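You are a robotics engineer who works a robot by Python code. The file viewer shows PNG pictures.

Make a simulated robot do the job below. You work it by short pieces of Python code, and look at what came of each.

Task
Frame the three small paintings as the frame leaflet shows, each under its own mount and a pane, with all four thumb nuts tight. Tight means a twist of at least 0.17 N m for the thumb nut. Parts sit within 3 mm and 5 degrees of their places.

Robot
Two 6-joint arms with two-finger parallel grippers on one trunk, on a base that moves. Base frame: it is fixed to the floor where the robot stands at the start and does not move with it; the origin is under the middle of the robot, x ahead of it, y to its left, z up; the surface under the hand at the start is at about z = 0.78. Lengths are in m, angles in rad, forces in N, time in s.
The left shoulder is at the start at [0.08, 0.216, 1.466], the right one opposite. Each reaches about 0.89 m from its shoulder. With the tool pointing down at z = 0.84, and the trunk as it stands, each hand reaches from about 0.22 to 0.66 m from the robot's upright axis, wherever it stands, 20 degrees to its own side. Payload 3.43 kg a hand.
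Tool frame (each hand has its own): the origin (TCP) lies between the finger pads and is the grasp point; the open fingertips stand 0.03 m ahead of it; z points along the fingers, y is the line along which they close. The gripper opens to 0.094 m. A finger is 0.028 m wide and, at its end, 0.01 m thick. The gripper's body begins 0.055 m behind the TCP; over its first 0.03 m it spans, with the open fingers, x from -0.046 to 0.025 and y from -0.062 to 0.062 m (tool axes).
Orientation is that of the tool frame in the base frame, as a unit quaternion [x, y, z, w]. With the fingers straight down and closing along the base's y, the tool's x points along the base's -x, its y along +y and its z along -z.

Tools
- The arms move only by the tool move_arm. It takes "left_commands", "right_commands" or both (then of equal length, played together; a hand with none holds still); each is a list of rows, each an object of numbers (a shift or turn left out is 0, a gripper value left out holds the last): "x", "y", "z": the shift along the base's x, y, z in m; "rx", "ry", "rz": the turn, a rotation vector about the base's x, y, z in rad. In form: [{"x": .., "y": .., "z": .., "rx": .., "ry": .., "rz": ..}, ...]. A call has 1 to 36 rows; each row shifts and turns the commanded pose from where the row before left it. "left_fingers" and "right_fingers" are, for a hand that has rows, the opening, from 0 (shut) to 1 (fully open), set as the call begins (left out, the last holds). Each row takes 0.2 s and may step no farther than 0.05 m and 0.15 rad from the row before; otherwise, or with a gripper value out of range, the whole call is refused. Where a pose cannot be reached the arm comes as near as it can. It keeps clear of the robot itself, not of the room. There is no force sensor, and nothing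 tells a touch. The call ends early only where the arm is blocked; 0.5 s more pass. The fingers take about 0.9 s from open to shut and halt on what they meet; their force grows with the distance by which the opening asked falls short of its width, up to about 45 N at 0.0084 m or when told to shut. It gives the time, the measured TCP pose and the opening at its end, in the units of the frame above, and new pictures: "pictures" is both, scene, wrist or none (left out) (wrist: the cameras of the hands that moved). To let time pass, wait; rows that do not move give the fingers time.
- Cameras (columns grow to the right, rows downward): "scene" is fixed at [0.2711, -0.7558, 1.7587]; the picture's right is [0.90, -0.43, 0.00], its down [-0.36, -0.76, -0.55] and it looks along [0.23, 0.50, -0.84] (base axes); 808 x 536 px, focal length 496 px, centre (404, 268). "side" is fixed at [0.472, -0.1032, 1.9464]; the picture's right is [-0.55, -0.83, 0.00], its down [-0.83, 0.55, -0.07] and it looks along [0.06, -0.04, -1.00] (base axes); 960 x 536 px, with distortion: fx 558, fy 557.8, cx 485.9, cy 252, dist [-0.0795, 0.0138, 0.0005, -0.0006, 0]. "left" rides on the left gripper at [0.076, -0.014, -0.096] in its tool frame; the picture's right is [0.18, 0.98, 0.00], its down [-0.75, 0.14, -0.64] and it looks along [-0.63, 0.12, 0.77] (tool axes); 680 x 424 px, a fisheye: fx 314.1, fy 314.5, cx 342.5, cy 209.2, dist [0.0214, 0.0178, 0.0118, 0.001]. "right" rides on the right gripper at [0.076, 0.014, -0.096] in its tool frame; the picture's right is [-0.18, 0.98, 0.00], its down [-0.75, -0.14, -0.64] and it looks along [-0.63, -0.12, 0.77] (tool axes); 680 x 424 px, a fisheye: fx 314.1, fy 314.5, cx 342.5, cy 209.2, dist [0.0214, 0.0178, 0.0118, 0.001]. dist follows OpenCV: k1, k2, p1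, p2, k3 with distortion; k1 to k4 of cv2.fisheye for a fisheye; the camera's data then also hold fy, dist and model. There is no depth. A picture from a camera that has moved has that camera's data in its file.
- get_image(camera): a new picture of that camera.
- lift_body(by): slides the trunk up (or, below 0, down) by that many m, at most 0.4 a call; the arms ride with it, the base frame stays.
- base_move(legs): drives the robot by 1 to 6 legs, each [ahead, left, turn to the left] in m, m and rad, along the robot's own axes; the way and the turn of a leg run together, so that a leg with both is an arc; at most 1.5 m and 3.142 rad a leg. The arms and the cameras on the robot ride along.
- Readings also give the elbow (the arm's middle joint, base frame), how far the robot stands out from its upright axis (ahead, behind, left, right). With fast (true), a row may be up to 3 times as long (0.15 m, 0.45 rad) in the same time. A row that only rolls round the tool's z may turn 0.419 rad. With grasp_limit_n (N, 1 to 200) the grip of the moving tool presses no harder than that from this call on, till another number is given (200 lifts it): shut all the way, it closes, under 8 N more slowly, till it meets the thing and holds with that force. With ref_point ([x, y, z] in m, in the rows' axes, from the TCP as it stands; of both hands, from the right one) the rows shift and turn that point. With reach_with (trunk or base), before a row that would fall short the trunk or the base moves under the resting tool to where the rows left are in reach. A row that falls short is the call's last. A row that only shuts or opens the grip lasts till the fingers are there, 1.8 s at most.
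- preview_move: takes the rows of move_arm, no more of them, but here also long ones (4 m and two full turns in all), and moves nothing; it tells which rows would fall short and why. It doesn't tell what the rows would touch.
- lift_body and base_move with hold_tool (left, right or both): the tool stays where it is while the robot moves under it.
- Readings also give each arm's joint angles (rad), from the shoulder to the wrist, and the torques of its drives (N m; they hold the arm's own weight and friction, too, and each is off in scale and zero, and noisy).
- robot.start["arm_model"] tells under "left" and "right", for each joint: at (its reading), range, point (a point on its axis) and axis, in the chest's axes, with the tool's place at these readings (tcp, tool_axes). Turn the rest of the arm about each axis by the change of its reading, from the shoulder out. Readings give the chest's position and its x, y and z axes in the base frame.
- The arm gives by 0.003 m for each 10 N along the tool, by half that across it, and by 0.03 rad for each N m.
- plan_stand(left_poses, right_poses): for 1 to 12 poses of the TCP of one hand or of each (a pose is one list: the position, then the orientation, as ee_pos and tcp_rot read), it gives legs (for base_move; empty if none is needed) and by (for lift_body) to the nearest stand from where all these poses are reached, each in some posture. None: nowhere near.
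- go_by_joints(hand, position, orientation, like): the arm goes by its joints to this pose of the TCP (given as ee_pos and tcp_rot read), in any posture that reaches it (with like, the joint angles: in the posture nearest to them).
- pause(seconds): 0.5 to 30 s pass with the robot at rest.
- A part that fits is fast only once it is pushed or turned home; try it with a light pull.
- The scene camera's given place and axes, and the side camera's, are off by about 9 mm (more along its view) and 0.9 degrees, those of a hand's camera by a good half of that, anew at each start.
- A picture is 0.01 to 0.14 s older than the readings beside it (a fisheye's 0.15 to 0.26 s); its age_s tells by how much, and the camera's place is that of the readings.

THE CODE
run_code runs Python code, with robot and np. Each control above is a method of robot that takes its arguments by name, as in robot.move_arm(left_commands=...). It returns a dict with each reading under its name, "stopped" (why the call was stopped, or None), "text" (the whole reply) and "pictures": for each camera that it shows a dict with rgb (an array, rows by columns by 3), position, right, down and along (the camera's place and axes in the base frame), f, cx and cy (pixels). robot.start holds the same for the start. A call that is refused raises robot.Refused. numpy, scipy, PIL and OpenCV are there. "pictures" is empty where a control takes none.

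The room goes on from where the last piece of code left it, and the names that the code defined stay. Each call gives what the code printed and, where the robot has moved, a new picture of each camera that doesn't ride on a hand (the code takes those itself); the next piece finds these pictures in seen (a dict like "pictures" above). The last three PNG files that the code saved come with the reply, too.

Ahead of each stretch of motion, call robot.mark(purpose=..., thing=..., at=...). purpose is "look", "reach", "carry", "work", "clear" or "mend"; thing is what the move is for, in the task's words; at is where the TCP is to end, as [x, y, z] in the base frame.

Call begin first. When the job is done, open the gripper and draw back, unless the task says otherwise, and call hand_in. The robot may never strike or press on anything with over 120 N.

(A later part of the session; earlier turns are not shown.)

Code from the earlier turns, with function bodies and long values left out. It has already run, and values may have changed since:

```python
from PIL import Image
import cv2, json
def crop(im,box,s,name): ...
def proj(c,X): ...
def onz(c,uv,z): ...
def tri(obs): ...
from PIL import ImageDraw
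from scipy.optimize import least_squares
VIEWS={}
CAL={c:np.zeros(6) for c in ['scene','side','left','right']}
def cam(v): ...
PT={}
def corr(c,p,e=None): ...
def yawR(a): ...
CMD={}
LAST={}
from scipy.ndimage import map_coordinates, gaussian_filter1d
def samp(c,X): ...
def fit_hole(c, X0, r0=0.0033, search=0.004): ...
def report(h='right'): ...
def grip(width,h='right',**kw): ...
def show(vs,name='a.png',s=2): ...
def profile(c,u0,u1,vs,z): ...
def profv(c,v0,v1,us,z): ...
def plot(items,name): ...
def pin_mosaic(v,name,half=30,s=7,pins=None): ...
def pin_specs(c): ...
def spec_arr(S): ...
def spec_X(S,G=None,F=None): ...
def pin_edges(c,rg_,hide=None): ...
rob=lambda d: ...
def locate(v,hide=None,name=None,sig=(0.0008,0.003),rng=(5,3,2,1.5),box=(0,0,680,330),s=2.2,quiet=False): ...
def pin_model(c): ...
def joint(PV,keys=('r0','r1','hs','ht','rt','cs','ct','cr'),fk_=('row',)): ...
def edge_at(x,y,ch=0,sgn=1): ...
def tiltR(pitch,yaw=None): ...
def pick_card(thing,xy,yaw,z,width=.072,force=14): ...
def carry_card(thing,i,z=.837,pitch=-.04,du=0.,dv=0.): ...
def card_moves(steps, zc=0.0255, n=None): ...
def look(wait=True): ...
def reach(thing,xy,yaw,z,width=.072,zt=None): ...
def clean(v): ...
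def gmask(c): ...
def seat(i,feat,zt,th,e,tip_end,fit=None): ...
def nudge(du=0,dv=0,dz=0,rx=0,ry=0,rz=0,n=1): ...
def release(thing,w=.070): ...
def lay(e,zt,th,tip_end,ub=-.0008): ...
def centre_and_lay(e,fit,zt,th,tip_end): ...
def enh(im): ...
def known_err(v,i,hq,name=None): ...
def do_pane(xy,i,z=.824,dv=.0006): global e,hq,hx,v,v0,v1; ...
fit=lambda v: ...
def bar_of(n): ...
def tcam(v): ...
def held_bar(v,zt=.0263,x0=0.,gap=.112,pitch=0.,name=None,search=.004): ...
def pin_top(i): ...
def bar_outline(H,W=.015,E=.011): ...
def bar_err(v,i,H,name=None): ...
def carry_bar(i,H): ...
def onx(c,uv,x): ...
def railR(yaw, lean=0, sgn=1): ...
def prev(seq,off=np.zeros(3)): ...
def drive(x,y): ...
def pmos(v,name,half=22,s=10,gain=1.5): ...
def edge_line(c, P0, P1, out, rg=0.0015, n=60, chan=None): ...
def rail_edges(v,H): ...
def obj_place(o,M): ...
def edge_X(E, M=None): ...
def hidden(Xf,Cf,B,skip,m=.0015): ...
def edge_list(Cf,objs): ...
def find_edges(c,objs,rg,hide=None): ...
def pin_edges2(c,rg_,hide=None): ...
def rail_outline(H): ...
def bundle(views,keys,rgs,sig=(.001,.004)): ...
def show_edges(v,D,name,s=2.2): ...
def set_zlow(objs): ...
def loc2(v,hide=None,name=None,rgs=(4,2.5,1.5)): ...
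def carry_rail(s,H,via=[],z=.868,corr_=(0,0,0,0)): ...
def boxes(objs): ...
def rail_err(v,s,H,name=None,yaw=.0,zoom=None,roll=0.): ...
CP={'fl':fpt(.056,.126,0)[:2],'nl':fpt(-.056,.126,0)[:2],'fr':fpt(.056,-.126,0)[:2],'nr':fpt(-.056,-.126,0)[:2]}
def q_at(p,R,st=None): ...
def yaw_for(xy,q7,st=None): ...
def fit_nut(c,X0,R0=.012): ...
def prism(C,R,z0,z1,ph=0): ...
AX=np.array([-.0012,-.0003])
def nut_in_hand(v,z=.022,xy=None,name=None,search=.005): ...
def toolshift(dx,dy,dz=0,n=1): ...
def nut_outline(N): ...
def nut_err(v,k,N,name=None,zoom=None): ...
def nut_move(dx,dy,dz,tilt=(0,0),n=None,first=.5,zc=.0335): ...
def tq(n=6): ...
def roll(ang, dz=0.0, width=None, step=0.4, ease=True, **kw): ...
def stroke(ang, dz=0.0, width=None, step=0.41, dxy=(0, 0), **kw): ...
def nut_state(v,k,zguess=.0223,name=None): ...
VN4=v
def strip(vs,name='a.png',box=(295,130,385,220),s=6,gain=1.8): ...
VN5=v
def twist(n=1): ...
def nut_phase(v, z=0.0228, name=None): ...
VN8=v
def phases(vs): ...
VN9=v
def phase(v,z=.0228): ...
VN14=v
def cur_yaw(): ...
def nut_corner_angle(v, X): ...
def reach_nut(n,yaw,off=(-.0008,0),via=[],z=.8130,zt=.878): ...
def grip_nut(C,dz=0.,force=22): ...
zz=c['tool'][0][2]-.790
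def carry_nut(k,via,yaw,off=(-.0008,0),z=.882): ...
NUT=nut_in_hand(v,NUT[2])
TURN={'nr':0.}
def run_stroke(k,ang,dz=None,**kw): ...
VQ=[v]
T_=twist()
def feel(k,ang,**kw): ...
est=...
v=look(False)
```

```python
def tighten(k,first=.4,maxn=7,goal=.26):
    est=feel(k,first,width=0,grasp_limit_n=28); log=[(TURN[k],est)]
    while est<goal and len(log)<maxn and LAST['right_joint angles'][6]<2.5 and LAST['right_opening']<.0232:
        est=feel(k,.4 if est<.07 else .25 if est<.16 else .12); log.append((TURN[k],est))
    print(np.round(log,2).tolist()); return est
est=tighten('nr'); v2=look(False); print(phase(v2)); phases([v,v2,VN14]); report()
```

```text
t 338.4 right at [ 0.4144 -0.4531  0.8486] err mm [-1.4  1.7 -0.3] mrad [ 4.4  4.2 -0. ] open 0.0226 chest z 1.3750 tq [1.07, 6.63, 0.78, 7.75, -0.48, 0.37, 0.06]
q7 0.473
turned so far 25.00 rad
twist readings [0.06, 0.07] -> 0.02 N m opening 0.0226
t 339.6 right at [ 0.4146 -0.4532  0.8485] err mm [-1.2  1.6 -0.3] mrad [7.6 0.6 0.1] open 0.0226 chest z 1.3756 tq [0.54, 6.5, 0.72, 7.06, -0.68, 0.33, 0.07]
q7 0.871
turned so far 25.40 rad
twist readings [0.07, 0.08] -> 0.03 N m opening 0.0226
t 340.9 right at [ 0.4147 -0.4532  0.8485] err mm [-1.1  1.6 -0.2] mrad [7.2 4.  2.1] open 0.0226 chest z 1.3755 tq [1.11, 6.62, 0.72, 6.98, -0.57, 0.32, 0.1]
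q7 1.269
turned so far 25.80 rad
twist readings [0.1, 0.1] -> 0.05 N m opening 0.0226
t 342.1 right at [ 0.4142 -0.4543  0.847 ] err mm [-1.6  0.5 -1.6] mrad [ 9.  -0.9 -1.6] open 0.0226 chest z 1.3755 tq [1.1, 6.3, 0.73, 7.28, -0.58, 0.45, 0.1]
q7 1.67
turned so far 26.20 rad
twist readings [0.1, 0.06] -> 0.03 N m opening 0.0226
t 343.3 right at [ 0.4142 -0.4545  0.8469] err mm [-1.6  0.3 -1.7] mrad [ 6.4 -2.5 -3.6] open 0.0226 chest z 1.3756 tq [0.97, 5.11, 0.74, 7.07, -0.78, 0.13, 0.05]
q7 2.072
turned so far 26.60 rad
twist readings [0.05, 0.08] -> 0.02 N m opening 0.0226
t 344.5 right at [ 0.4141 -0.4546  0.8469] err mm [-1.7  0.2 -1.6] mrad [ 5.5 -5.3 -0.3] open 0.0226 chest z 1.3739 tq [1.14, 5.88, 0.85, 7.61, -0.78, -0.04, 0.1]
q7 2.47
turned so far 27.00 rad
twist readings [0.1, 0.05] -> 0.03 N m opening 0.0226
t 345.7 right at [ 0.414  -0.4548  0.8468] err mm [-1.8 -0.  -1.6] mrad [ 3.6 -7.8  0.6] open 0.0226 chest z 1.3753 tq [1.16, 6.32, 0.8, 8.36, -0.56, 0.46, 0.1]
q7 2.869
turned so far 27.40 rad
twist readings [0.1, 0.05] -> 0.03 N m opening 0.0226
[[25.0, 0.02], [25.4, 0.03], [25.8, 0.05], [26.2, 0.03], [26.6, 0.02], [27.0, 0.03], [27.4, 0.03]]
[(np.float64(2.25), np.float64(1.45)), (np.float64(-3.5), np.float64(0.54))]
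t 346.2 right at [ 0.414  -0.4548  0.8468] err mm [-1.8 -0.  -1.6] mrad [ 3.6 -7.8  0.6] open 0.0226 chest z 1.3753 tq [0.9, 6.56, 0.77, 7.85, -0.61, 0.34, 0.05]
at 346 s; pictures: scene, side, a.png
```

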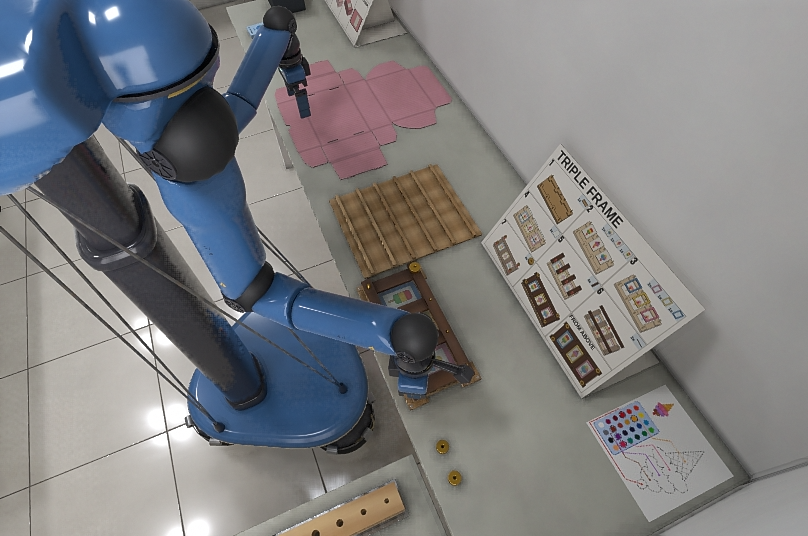

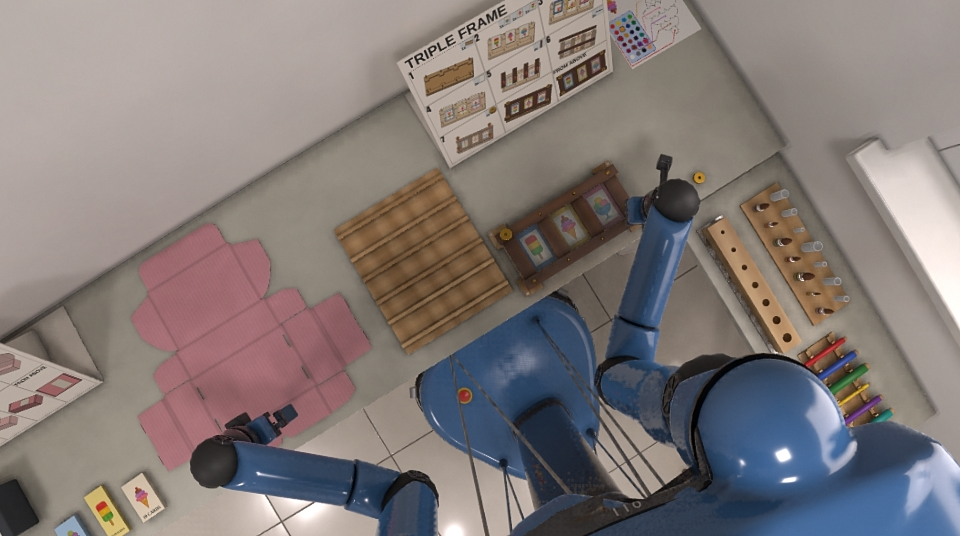

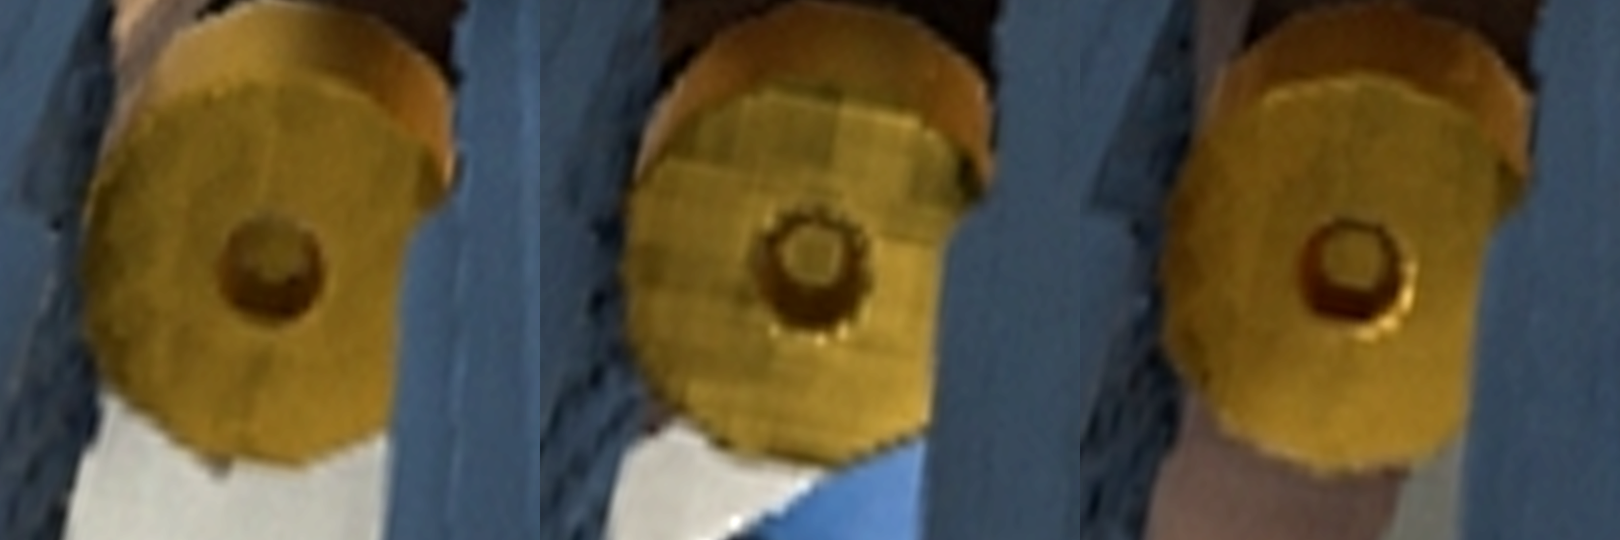

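```python
VQ.append(v2)
for w in VQ: nut_state(w,'nr',NUT[2])
show([v2],'a.png')
```

```text
r147 n 362 mad 0.20 tool-cmd [ 1.16  1.67 -1.07] [ 3.6 -2.1  0.2] sd [0.24 0.11 0.24 0.98 2.27 0.88]
nut hole in tool mm [-1.05 -0.49 22.59] r 3.64 res 0.26 off axis [ 0.15 -0.19]
nut top by the ray 0.8299, if held at the guess 0.8291; seated would be 0.8260; lateral miss 0.62 mm
r148 n 366 mad 0.20 tool-cmd [ 1.3   1.36 -0.11] [ 6.9 -6.8 -1.5] sd [0.22 0.1  0.22 0.92 2.2  0.84]
nut hole in tool mm [-1.12 -0.26 22.59] r 3.61 res 0.23 off axis [0.08 0.04]
nut top by the ray 0.8287, if held at the guess 0.8284; seated would be 0.8260; lateral miss 0.36 mm
r149 n 356 mad 0.20 tool-cmd [ 1.72  1.05 -0.39] [  3.8 -10.6   1.2] sd [0.22 0.11 0.22 0.9  2.23 0.83]
nut hole in tool mm [-1.84 -0.48 22.59] r 3.79 res 0.31 off axis [-0.64 -0.18]
nut top by the ray 0.8275, if held at the guess 0.8271; seated would be 0.8260; lateral miss 0.51 mm
r150 n 343 mad 0.21 tool-cmd [ 1.32  1.06 -0.92] [ 2.1 -5.1 -5.5] sd [0.23 0.1  0.23 0.94 2.29 0.9 ]
nut hole in tool mm [-1.78 -0.53 22.59] r 3.75 res 0.35 off axis [-0.58 -0.23]
nut top by the ray 0.8265, if held at the guess 0.8256; seated would be 0.8260; lateral miss 0.48 mm
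r152 n 359 mad 0.20 tool-cmd [ 1.26  0.79 -1.46] [ 5.4 -7.3  0.2] sd [0.22 0.1  0.21 0.89 2.2  0.84]
nut hole in tool mm [-2.47 -0.55 22.59] r 3.68 res 0.21 off axis [-1.27 -0.25]
nut top by the ray 0.8261, if held at the guess 0.8244; seated would be 0.8260; lateral miss 0.39 mm
at 346 s; pictures: a.png
```

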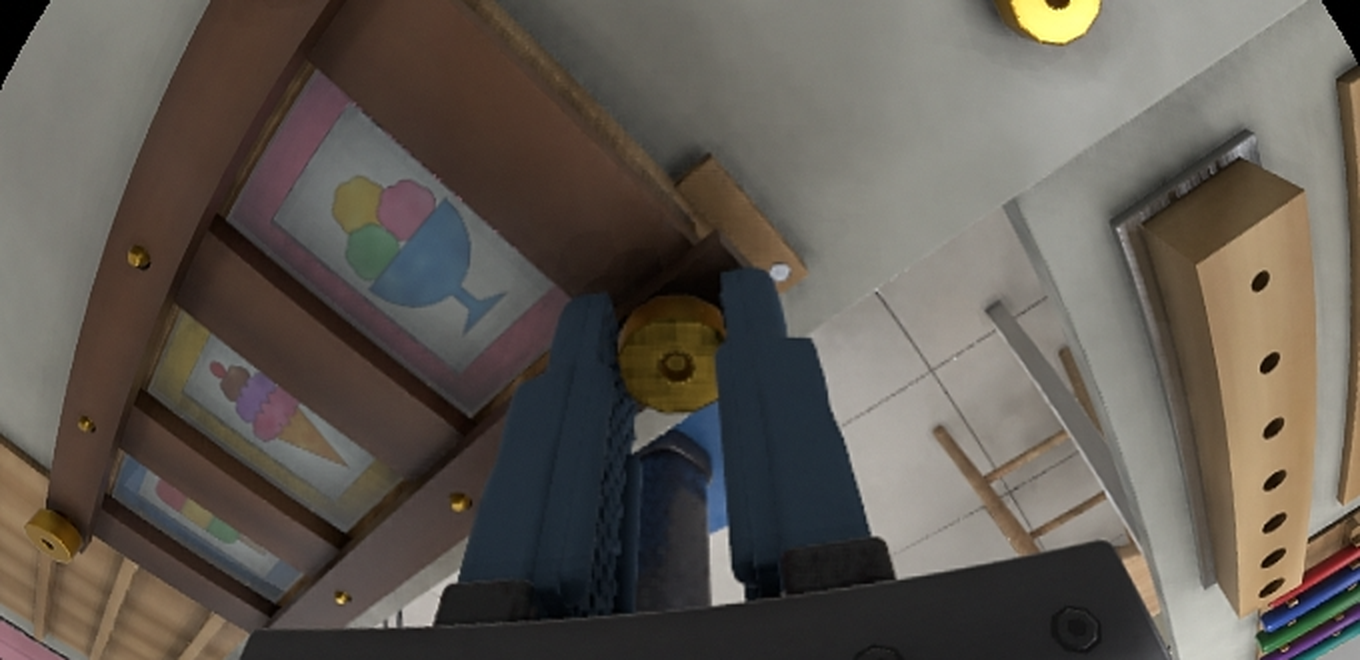

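```python
def nut_outline_fit(v,z=.0215):
    # the middle of the nut from its far top edge and near bottom edge, and the middle of the pin's top, both on the plane z
    c=tcam(v); C,r,res=fit_hole(c,[AX[0],AX[1],z],r0=.0033,search=.004)
    for it in range(2):
        P_=[]
        for dz,th in((0,np.radians(np.arange(135,228,1.))),(.0085,np.radians(np.arange(-50,50,1.)))):
            D_=np.c_[np.cos(th),np.sin(th),0*th]; t=np.arange(.0105,.0142,.00003)
            pr,_=samp(c,C+[0,0,dz]+D_[:,None]*t[None,:,None]); d=pr[:,:10].mean(1)-pr[:,-10:].mean(1); dn=np.linalg.norm(d,axis=1)
            g=-(gaussian_filter1d(pr,5,axis=1,order=1)*(d/dn[:,None])[:,None]).sum(-1); j=g.argmax(1); P_.append(C[:2]+D_[:,:2]*t[j][:,None])
        Q=np.vstack(P_); s=least_squares(lambda p:(np.hypot(*(Q-p[:2]).T)-p[2])/.0002,np.r_[C[:2],.0123],loss='soft_l1',x_scale=.001); C=np.r_[s.x[:2],z]
    return C,s.x[2]
def pin_view(v,z=.0215):
    c=tcam(v); C,R_=nut_outline_fit(v,z); g=np.arange(-.006,.006,.00003); G=np.stack(np.meshgrid(-g,g,indexing='ij'),-1); uv=proj(c,C+np.dstack([G,np.zeros(G.shape[:2])])).astype(np.float32)
    im=cv2.remap(c['rgb'],uv[...,0],uv[...,1],cv2.INTER_CUBIC).astype(float); im=np.clip(im*200/np.percentile(im[...,0],90),0,255).astype(np.uint8)
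    I=Image.fromarray(im); d=ImageDraw.Draw(I)
    for k in range(-4,5): d.line([(0,200+k*33.3),(12 if k else 400,200+k*33.3)],fill=(0,255,255))
    cw=cam(v); tp,tR=cw['tool']; print(v,np.round(C*1e3,2),round(R_*1e3,2)); return np.array(I)
Image.fromarray(np.vstack([np.hstack([pin_view(w) for w in vs]) for vs in([VN4,VN5,VN8,VN14],VQ[1:])])).save('a.png')
```

```text
r126 [ 0.77 -0.31 21.5 ] 12.04
r127 [-0.36 -0.46 21.5 ] 12.1
r130 [-0.34 -0.4  21.5 ] 12.15
r138 [-1.54 -0.34 21.5 ] 12.32
r148 [-0.22 -0.35 21.5 ] 12.22
r149 [-1.38 -0.31 21.5 ] 12.32
r150 [-1.31 -0.43 21.5 ] 12.35
r152 [-1.67 -0.43 21.5 ] 12.3
at 346 s; pictures: a.png
```

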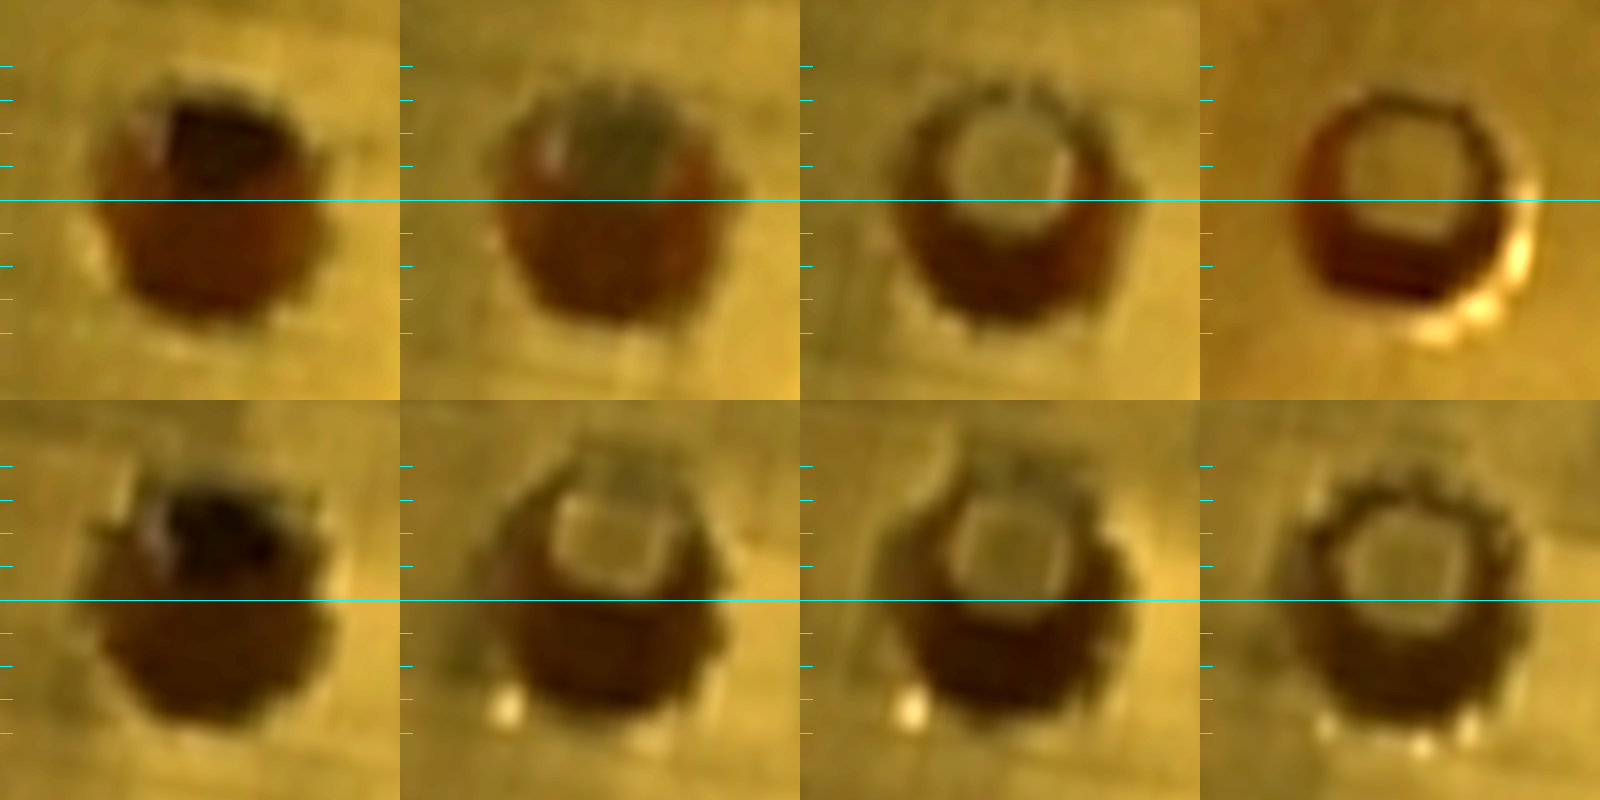

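```python
stroke(-np.radians(315),.0009,width=.033,dxy=(.0001,.0001))
est=feel('nr',2.1,width=0,grasp_limit_n=16); v=look(False); VQ.append(v)
Image.fromarray(np.hstack([pin_view(w) for w in(VN8,VN9,VN14,v)])).save('a.png'); print(phase(v))
```

```text
t 350.2 right at [ 0.4136 -0.4542  0.8503] err mm [-2.3  0.5  1. ] mrad [ 0.1 -7.7  3.8] open 0.0334 chest z 1.3753 tq [0.12, 5.02, 0.69, 7.11, 0.01, 0.19, 0.12]
q7 -2.632
t 353.7 right at [ 0.4139 -0.4542  0.8501] err mm [-2.   0.5  1.2] mrad [2.3 3.  4.3] open 0.0239 chest z 1.3753 tq [0.19, 5.34, 0.83, 6.8, 0.0, 0.04, 0.2]
q7 -0.529
turned so far 29.50 rad
twist readings [0.2, 0.14] -> 0.12 N m opening 0.0239
r130 [-0.34 -0.4  21.5 ] 12.15
r132 [-1.53 -0.19 21.5 ] 12.21
r138 [-1.54 -0.34 21.5 ] 12.32
r153 [-0.54 -0.14 21.5 ] 12.26
[(np.float64(7.250000000000001), np.float64(1.25)), (np.float64(7.499999999999999), np.float64(0.49))]
at 354 s; pictures: scene, side, a.png
```

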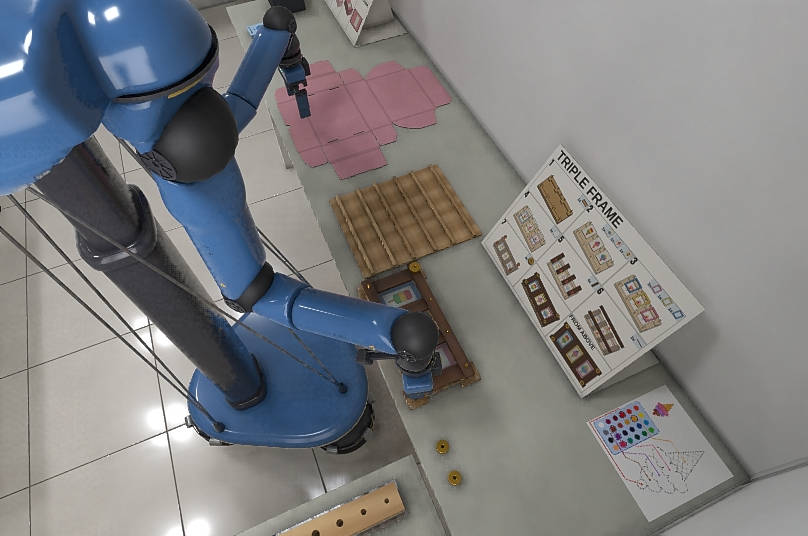

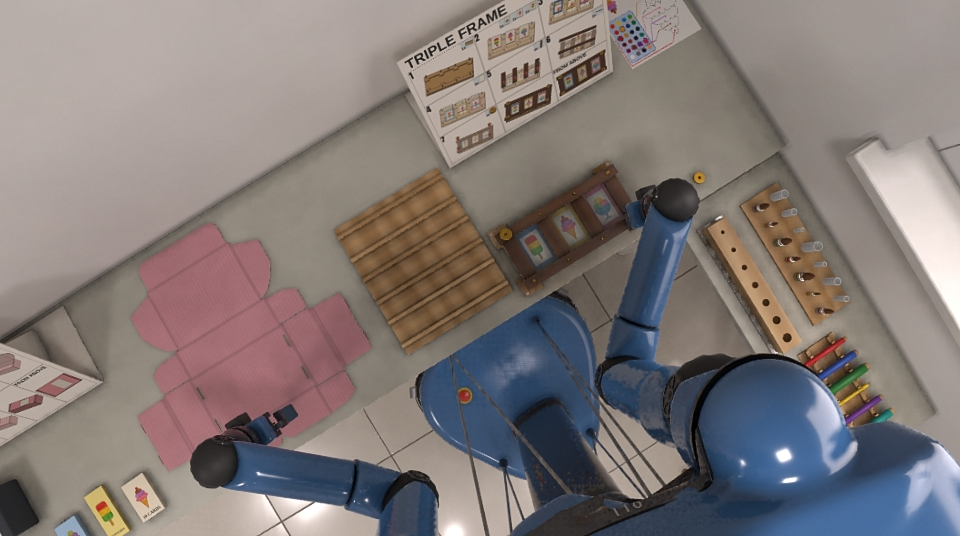

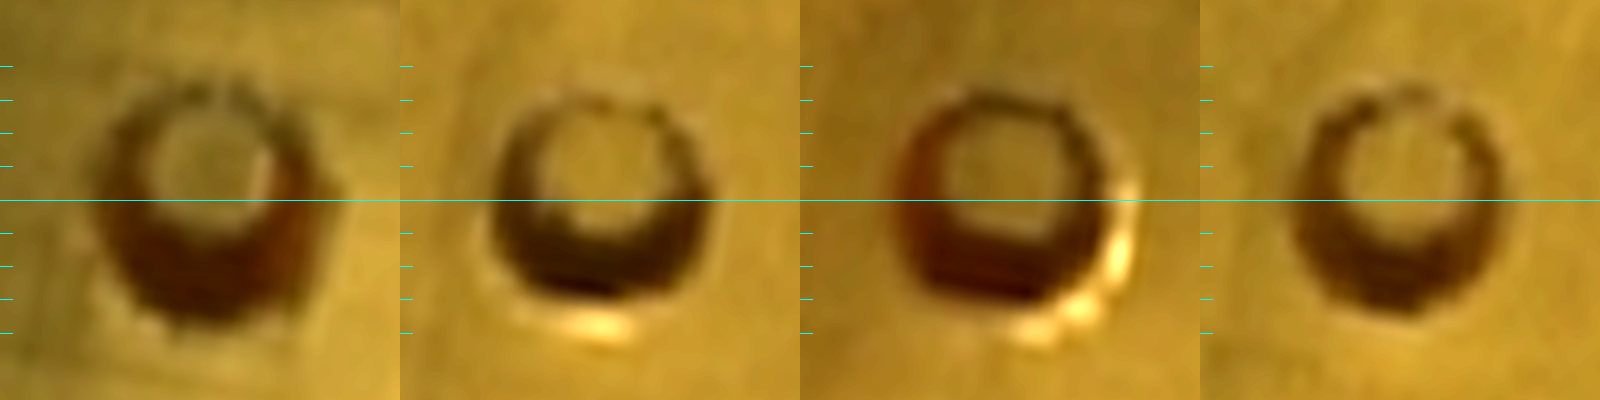

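```python
stroke(-np.radians(17),-.0004,width=.031)
est=feel('nr',.07,width=0,grasp_limit_n=28); v=look(False); print(phase(v))
```

```text
t 355.7 right at [ 0.4134 -0.4535  0.8489] err mm [-2.5  1.2  0.4] mrad [0.  5.  6.9] open 0.0307 chest z 1.3753 tq [-0.22, 5.61, 0.79, 6.74, -0.1, 0.06, 0.02]
q7 -0.827
t 357.1 right at [ 0.4137 -0.453   0.8486] err mm [-2.2  1.7  0.1] mrad [ 6.2  6.9 14.8] open 0.0224 chest z 1.3753 tq [1.23, 6.01, 0.88, 8.09, -0.45, 0.28, 0.4]
q7 -0.766
turned so far 29.57 rad
twist readings [0.4, 0.3] -> 0.30 N m opening 0.0224
[(np.float64(-4.25), np.float64(1.14)), (np.float64(-5.5), np.float64(0.31))]
at 358 s; pictures: scene, side
```

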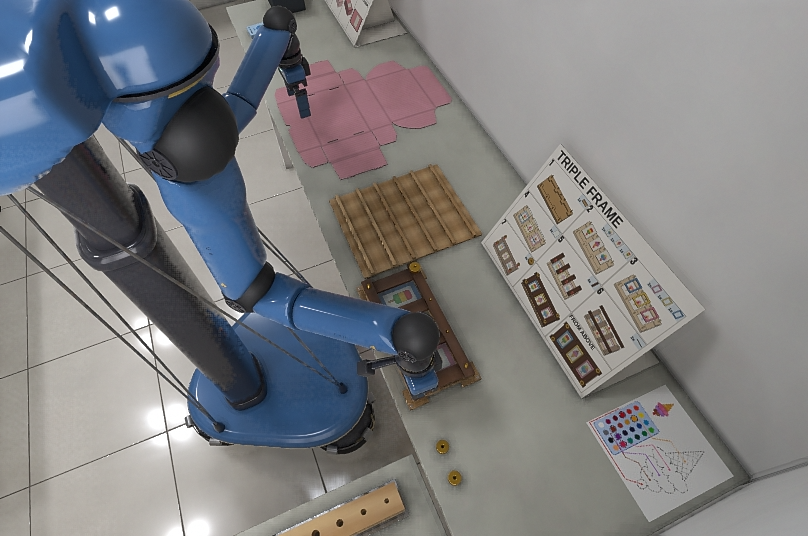

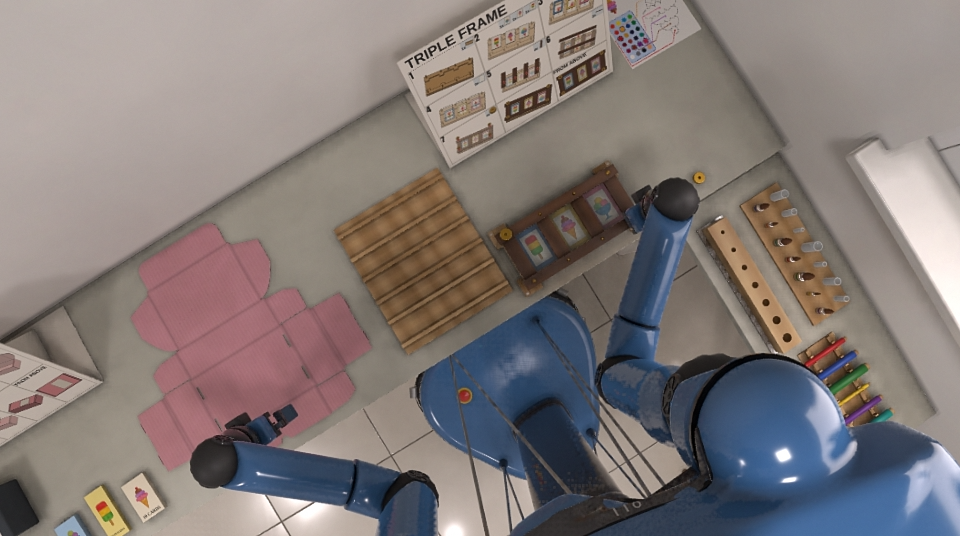

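```python
robot.mark(purpose='clear',thing='a thumb nut',at=[CMD['right'][0][0],CMD['right'][0][1],.878])
grip(.040); VT2=look(False)
c=cam('r142'); tp,tR=c['tool']
for n in('N1h','N2h','N3h'):
    C,r,res=fit_hole(c,np.r_[PT[n][:2],.790],r0=.0033,search=.004); PT[n+'2']=C; print(n,np.round(C,4),np.round((C-PT[n])*1e3,1),nut_corner_angle('r142',C))
# at the second nut, the command that put the axis on it
print(VIEWS['r143'][0]['raw'][4][0][:2]-PT['N1h2'][:2], cur_yaw())
```

```text
t 358.7 right at [ 0.4142 -0.4541  0.8486] err mm [-1.7  0.6  0.1] mrad [ 0.   1.1 -3.1] open 0.0405 chest z 1.3753 tq [0.32, 5.6, 0.75, 6.71, -0.07, 0.14, 0.02]
N1h [ 0.4342 -0.5158  0.79  ] [0.1 1.4 0.1] 26.5
N2h [ 0.4176 -0.5712  0.79  ] [ 0.5  1.4 -0.2] 8.5
N3h [ 0.4118 -0.6298  0.79  ] [0.2 1.8 0.2] 16.0
[-0.0015 -0.0017] -0.08089253820525746
at 359 s; pictures: scene, side
```

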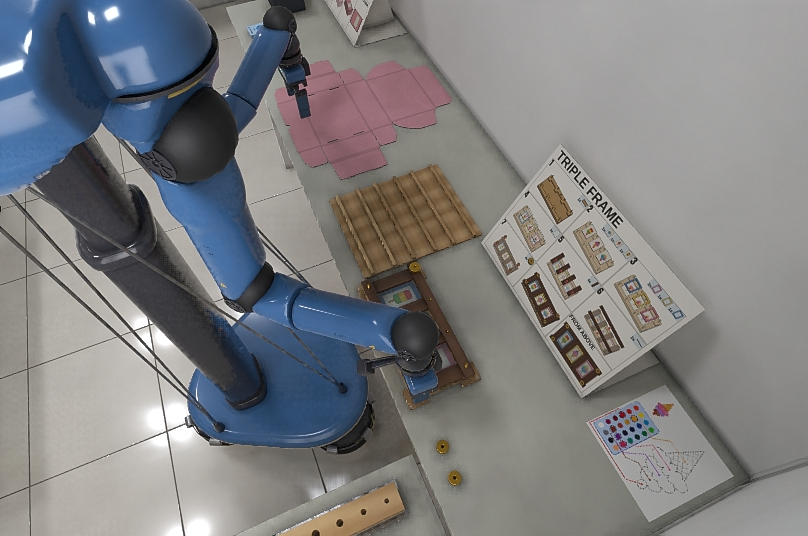

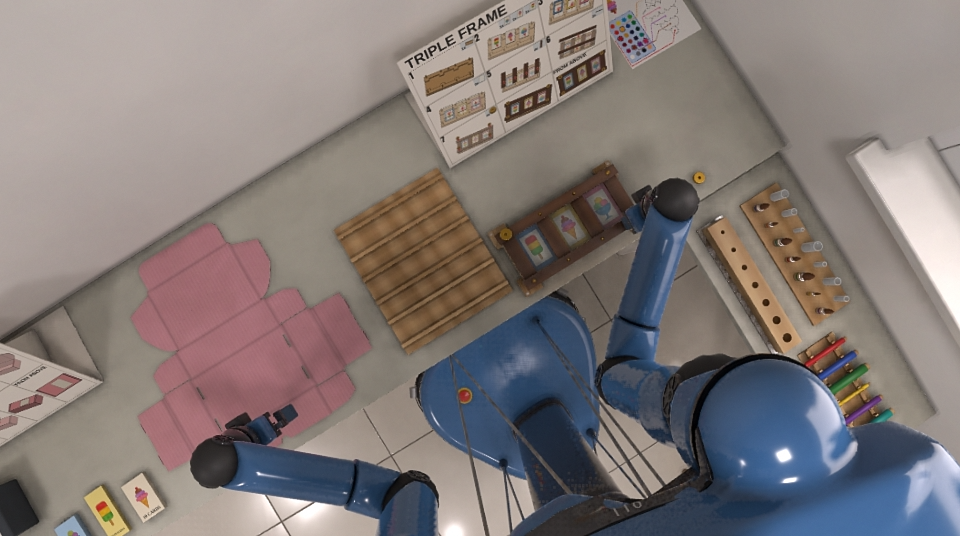

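```python
S=corr(seen['side'],CAL['side'])
for z in(.78,.86): print(z,np.round(onz(S,[(703,228),(722,216),(742,205),(780,182),(785,195),(762,207)],z),3).tolist())
print(tri([(cam(v2),(np.array([1303,188])+.5)/2-.5),(S,(722,216))]))
print(tri([(cam(v2),(np.array([1198,262])+.5)/2-.5),(S,(708,226))]))
crop(seen['side']['rgb'],(660,140,880,380),5,'a.png')
```

```text
0.78 [[0.313, -0.578, 0.78], [0.311, -0.629, 0.78], [0.306, -0.681, 0.78], [0.301, -0.785, 0.78], [0.271, -0.778, 0.78], [0.278, -0.717, 0.78]]
0.86 [[0.324, -0.546, 0.86], [0.322, -0.593, 0.86], [0.318, -0.642, 0.86], [0.313, -0.739, 0.86], [0.285, -0.732, 0.86], [0.291, -0.676, 0.86]]
(array([ 0.3112, -0.6308,  0.778 ]), [array([-1.1,  0.9]), array([ 0.3, -0.4])])
(array([ 0.3096, -0.5885,  0.7765]), [array([ 3.6, -1.6]), array([-1. ,  0.8])])
at 359 s; pictures: a.png
```

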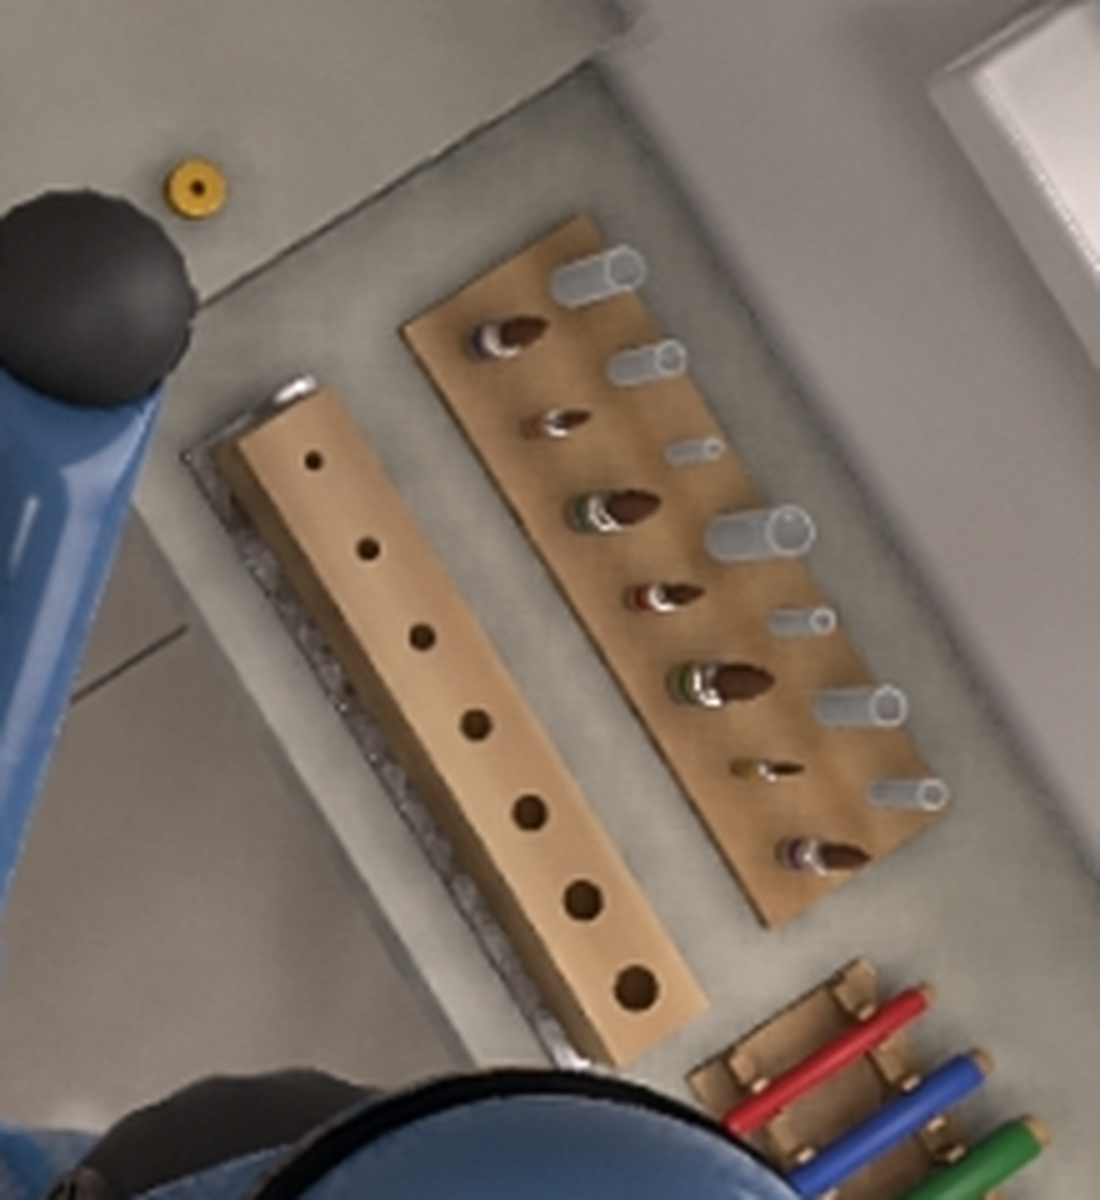

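```python
p=CMD['right'][0]
v0,C=reach_nut('N2h2',np.radians(75),off=(-.0015,-.0017),via=[([p[0],p[1],.872],yawR(cur_yaw()+.15))])
c=loc2(v0,nut_outline(NUT),'a.png'); zz=c['tool'][0][2]-.790; C=nut_in_hand(v0,zz); print(phase(v0))
```

```text
t 361.9 right at [ 0.4147 -0.5723  0.8127] err mm [-1.4  0.6 -0.3] mrad [-0.4 -2.8 -3.6] open 0.0405 chest z 1.3753 tq [-0.48, 9.94, 0.75, 6.87, -0.1, 0.17, 0.1]
nut hole in tool mm [-2.86 -0.03 23.25] r 3.23 res 0.12 off axis [-1.66  0.27]
Traceback (most recent call last):
  File "code166", line 3, in <module>
    c=loc2(v0,nut_outline(NUT),'a.png'); zz=c['tool'][0][2]-.790; C=nut_in_hand(v0,zz); print(phase(v0))
  File "code104", line 7, in loc2
    BV[v]=(list(OBJS),hide); D=bundle([v],[],rgs)
                               ~~~~~~^^^^^^^^^^^^
  File "code103", line 113, in bundle
    sl=slice(nk+6*iv,nk+6*iv+6); e=x[sl]; r=res_v(v,e,M); J=np.zeros((len(r),len(x))); mad[v]=(len(r),np.median(np.abs(r)))
                                            ~~~~~^^^^^^^
  File "code103", line 107, in res_v
    Xe=np.vstack([edge_X(q[0],M) for q in Ed]); Ne=np.vstack([q[1] for q in Ed]); Ee=np.vstack([q[2] for q in Ed])
ValueError: need at least one array to concatenate
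at 362 s; pictures: scene, side, b.png
```

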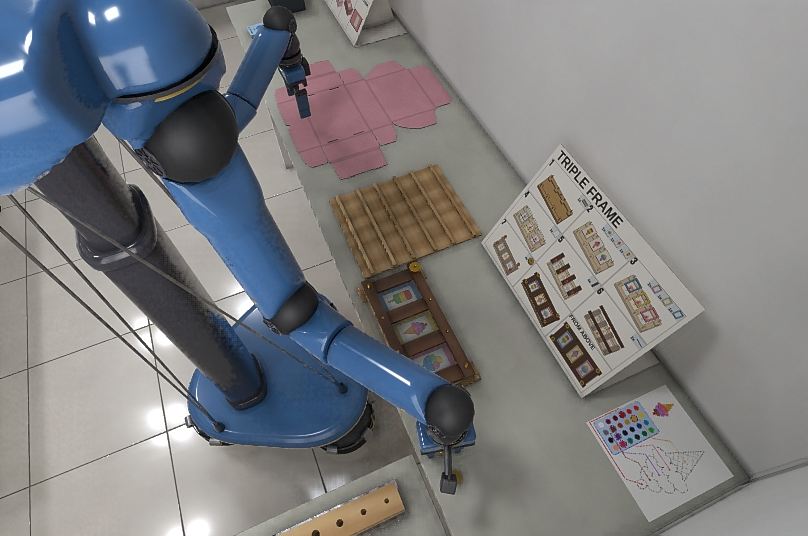

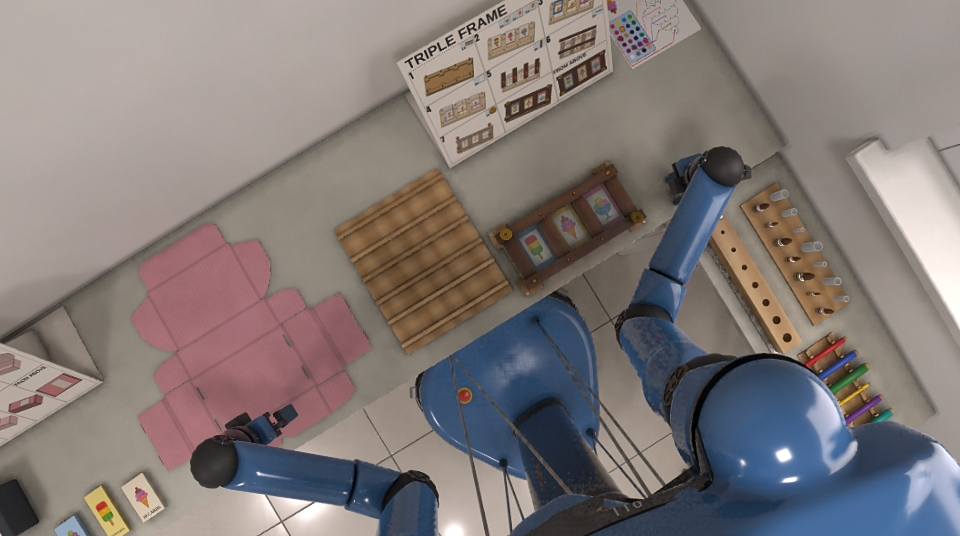

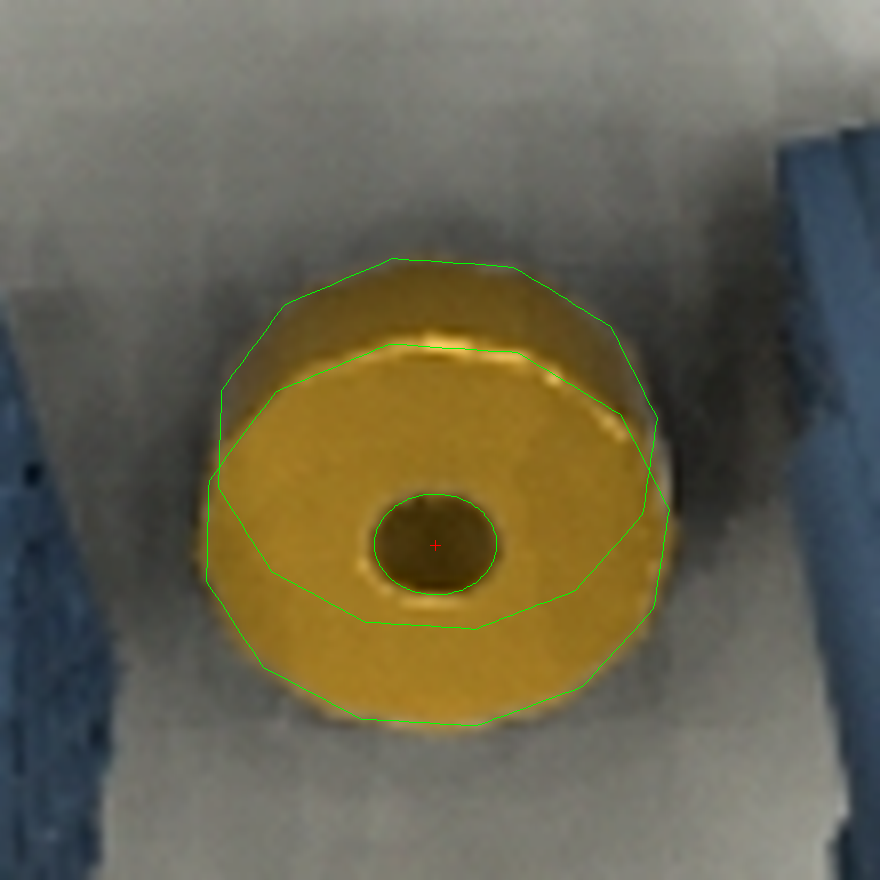

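```python
import inspect
print(CMD['right'][0],cur_yaw(),LAST['right_joint angles'],LAST['right_opening'])
zz=cam(v0)['tool'][0][2]-.790; print(zz); C=nut_in_hand(v0,zz,name='b.png')
Image.fromarray(cam(v0)['rgb']).save('a.png')
y1=yaw_for(CP['fr'],-2.9); print(y1)
```

```text
[ 0.4161 -0.5729  0.813 ] 1.3089969389957474 [1.052, 0.059, 0.0, 1.634, 0.0, -1.689, -2.349] 0.0405
0.023250433542532756
nut hole in tool mm [-2.86 -0.03 23.25] r 3.23 res 0.12 off axis [-1.66  0.27]
2.2972094395076823
at 362 s; pictures: b.png, a.png
```

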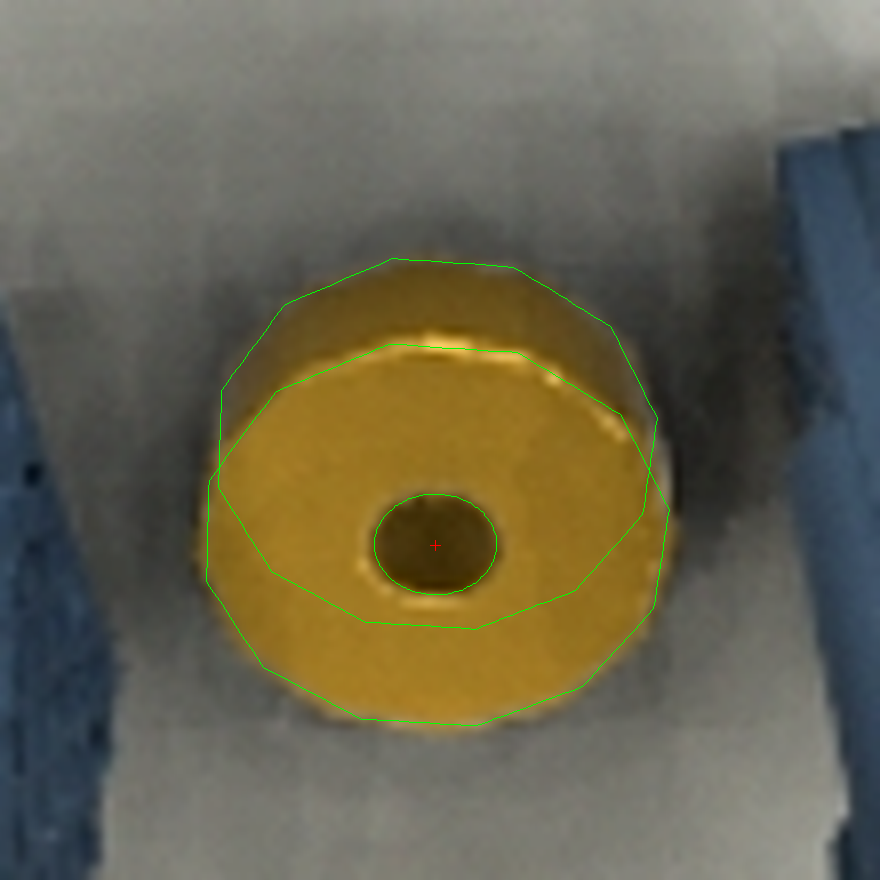

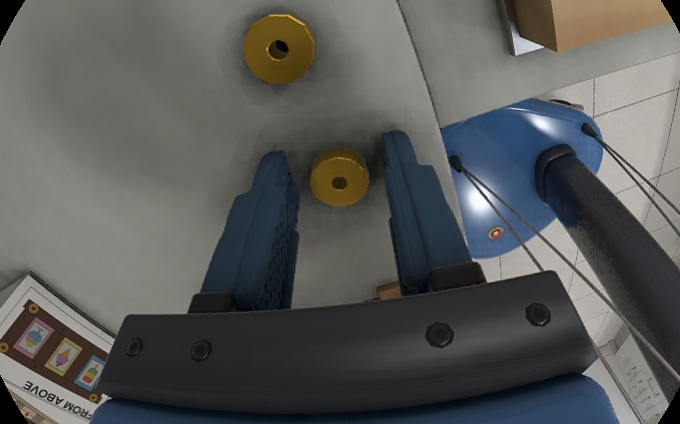

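```python
C=nut_in_hand(v0,.0228)
v1=grip_nut(C,-.0003); NUT=nut_in_hand(v1,.0225,name='b.png'); print(cam(v1)['tool'][0])
```

```text
nut hole in tool mm [-2.56  0.03 22.8 ] r 3.22 res 0.12 off axis [-1.36  0.33]
t 363.6 right at [ 0.4146 -0.5709  0.8123] err mm [-1.5  0.6 -0.4] mrad [-3.2 -2.4 -3.6] open 0.0229 chest z 1.3754 tq [-0.51, 10.08, 0.78, 6.74, -0.06, 0.07, 0.09]
t 364.1 right at [ 0.4146 -0.5709  0.8123] err mm [-1.5  0.6 -0.4] mrad [-3.2 -2.4 -3.6] open 0.0224 chest z 1.3753 tq [-0.17, 9.51, 0.81, 6.89, -0.01, 0.17, 0.06]
nut hole in tool mm [-0.85 -0.3  22.5 ] r 3.13 res 0.11 off axis [0.35 0.  ]
[ 0.415  -0.571   0.8121]
at 364 s; pictures: scene, side, b.png
```

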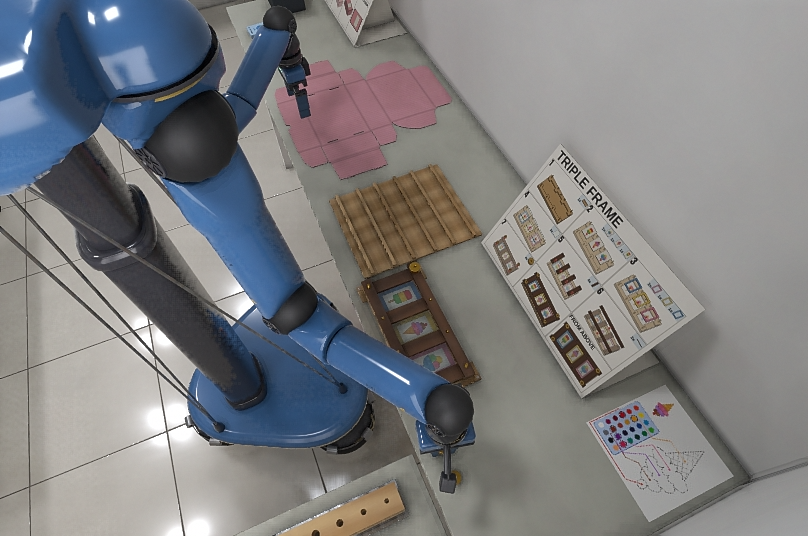

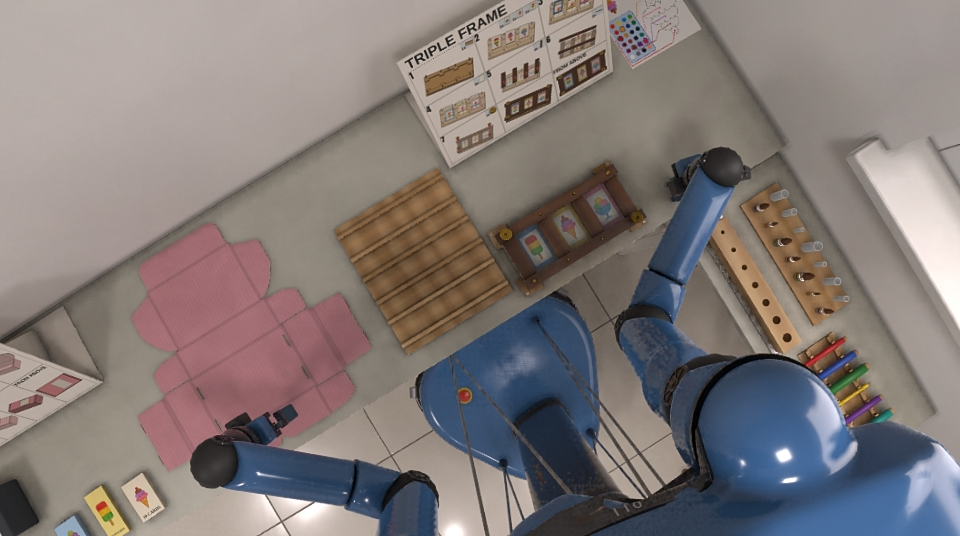

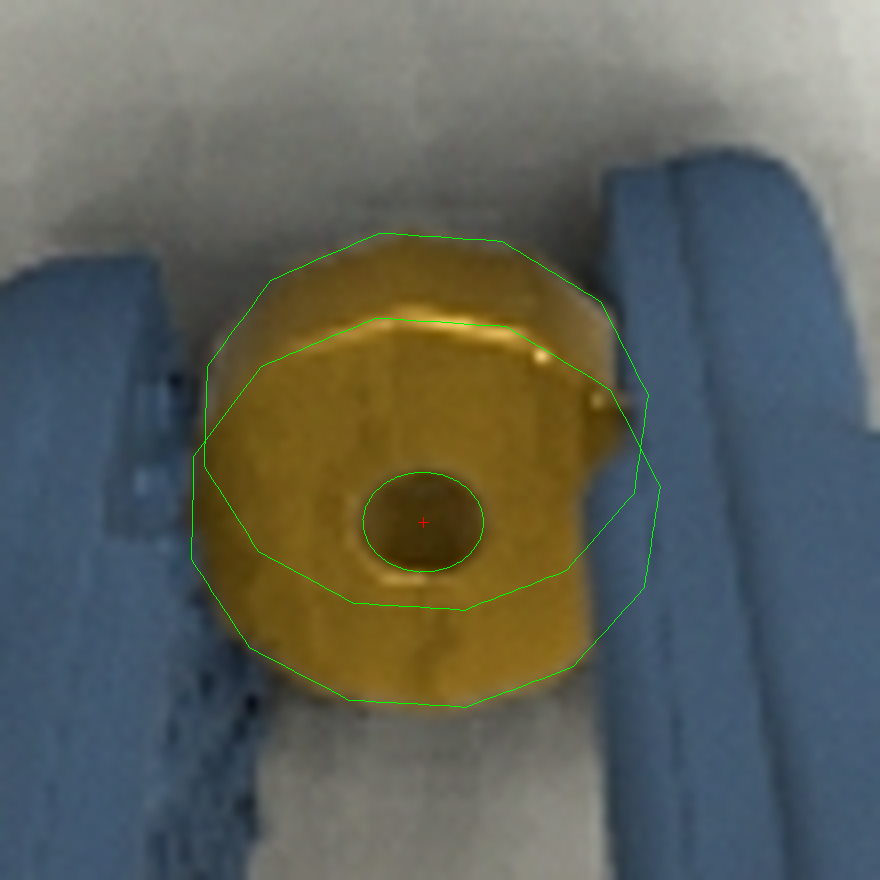

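```python
k='fr'; NUT=nut_in_hand(v1,.0223); p=CMD['right'][0]; y0=cur_yaw()
v=carry_nut(k,[([p[0],p[1],.835],yawR(y0+.1)),([p[0]+.035,p[1]+.035,.880],yawR(y0+.45*(y1-y0)))],y1,off=(.0,-.0015))
print(LAST['right_joint angles'])
NUT=nut_in_hand(v,.0223); e=nut_err(v,k,NUT,'a.png','b.png')
```

```text
nut hole in tool mm [-0.72 -0.27 22.3 ] r 3.13 res 0.12 off axis [0.48 0.03]
t 366.6 right at [ 0.5254 -0.4565  0.8826] err mm [-2.6  1.6  0.6] mrad [-1.   2.6 -5.1] open 0.0224 chest z 1.3753 tq [0.43, 9.3, 0.69, 7.25, 0.01, 0.11, 0.03]
[0.625, 0.056, 0.0, 1.859, 0.0, -1.913, -2.915]
nut hole in tool mm [-0.88 -0.31 22.3 ] r 3.45 res 0.27 off axis [ 0.32 -0.01]
r158 n 65 mad 0.19 tool-cmd [-1.59  1.15  0.22] [ 1.7 -1.4 -0.9] sd [0.4  0.52 0.54 2.77 3.23 3.08]
nut off the pin mm (x,y), bottom over the tip [-1.89  0.57 22.96] axis off [-2.12  0.8 ] tilt mrad [1.4 1.7]
at 367 s; pictures: scene, side, a.png, b.png
```

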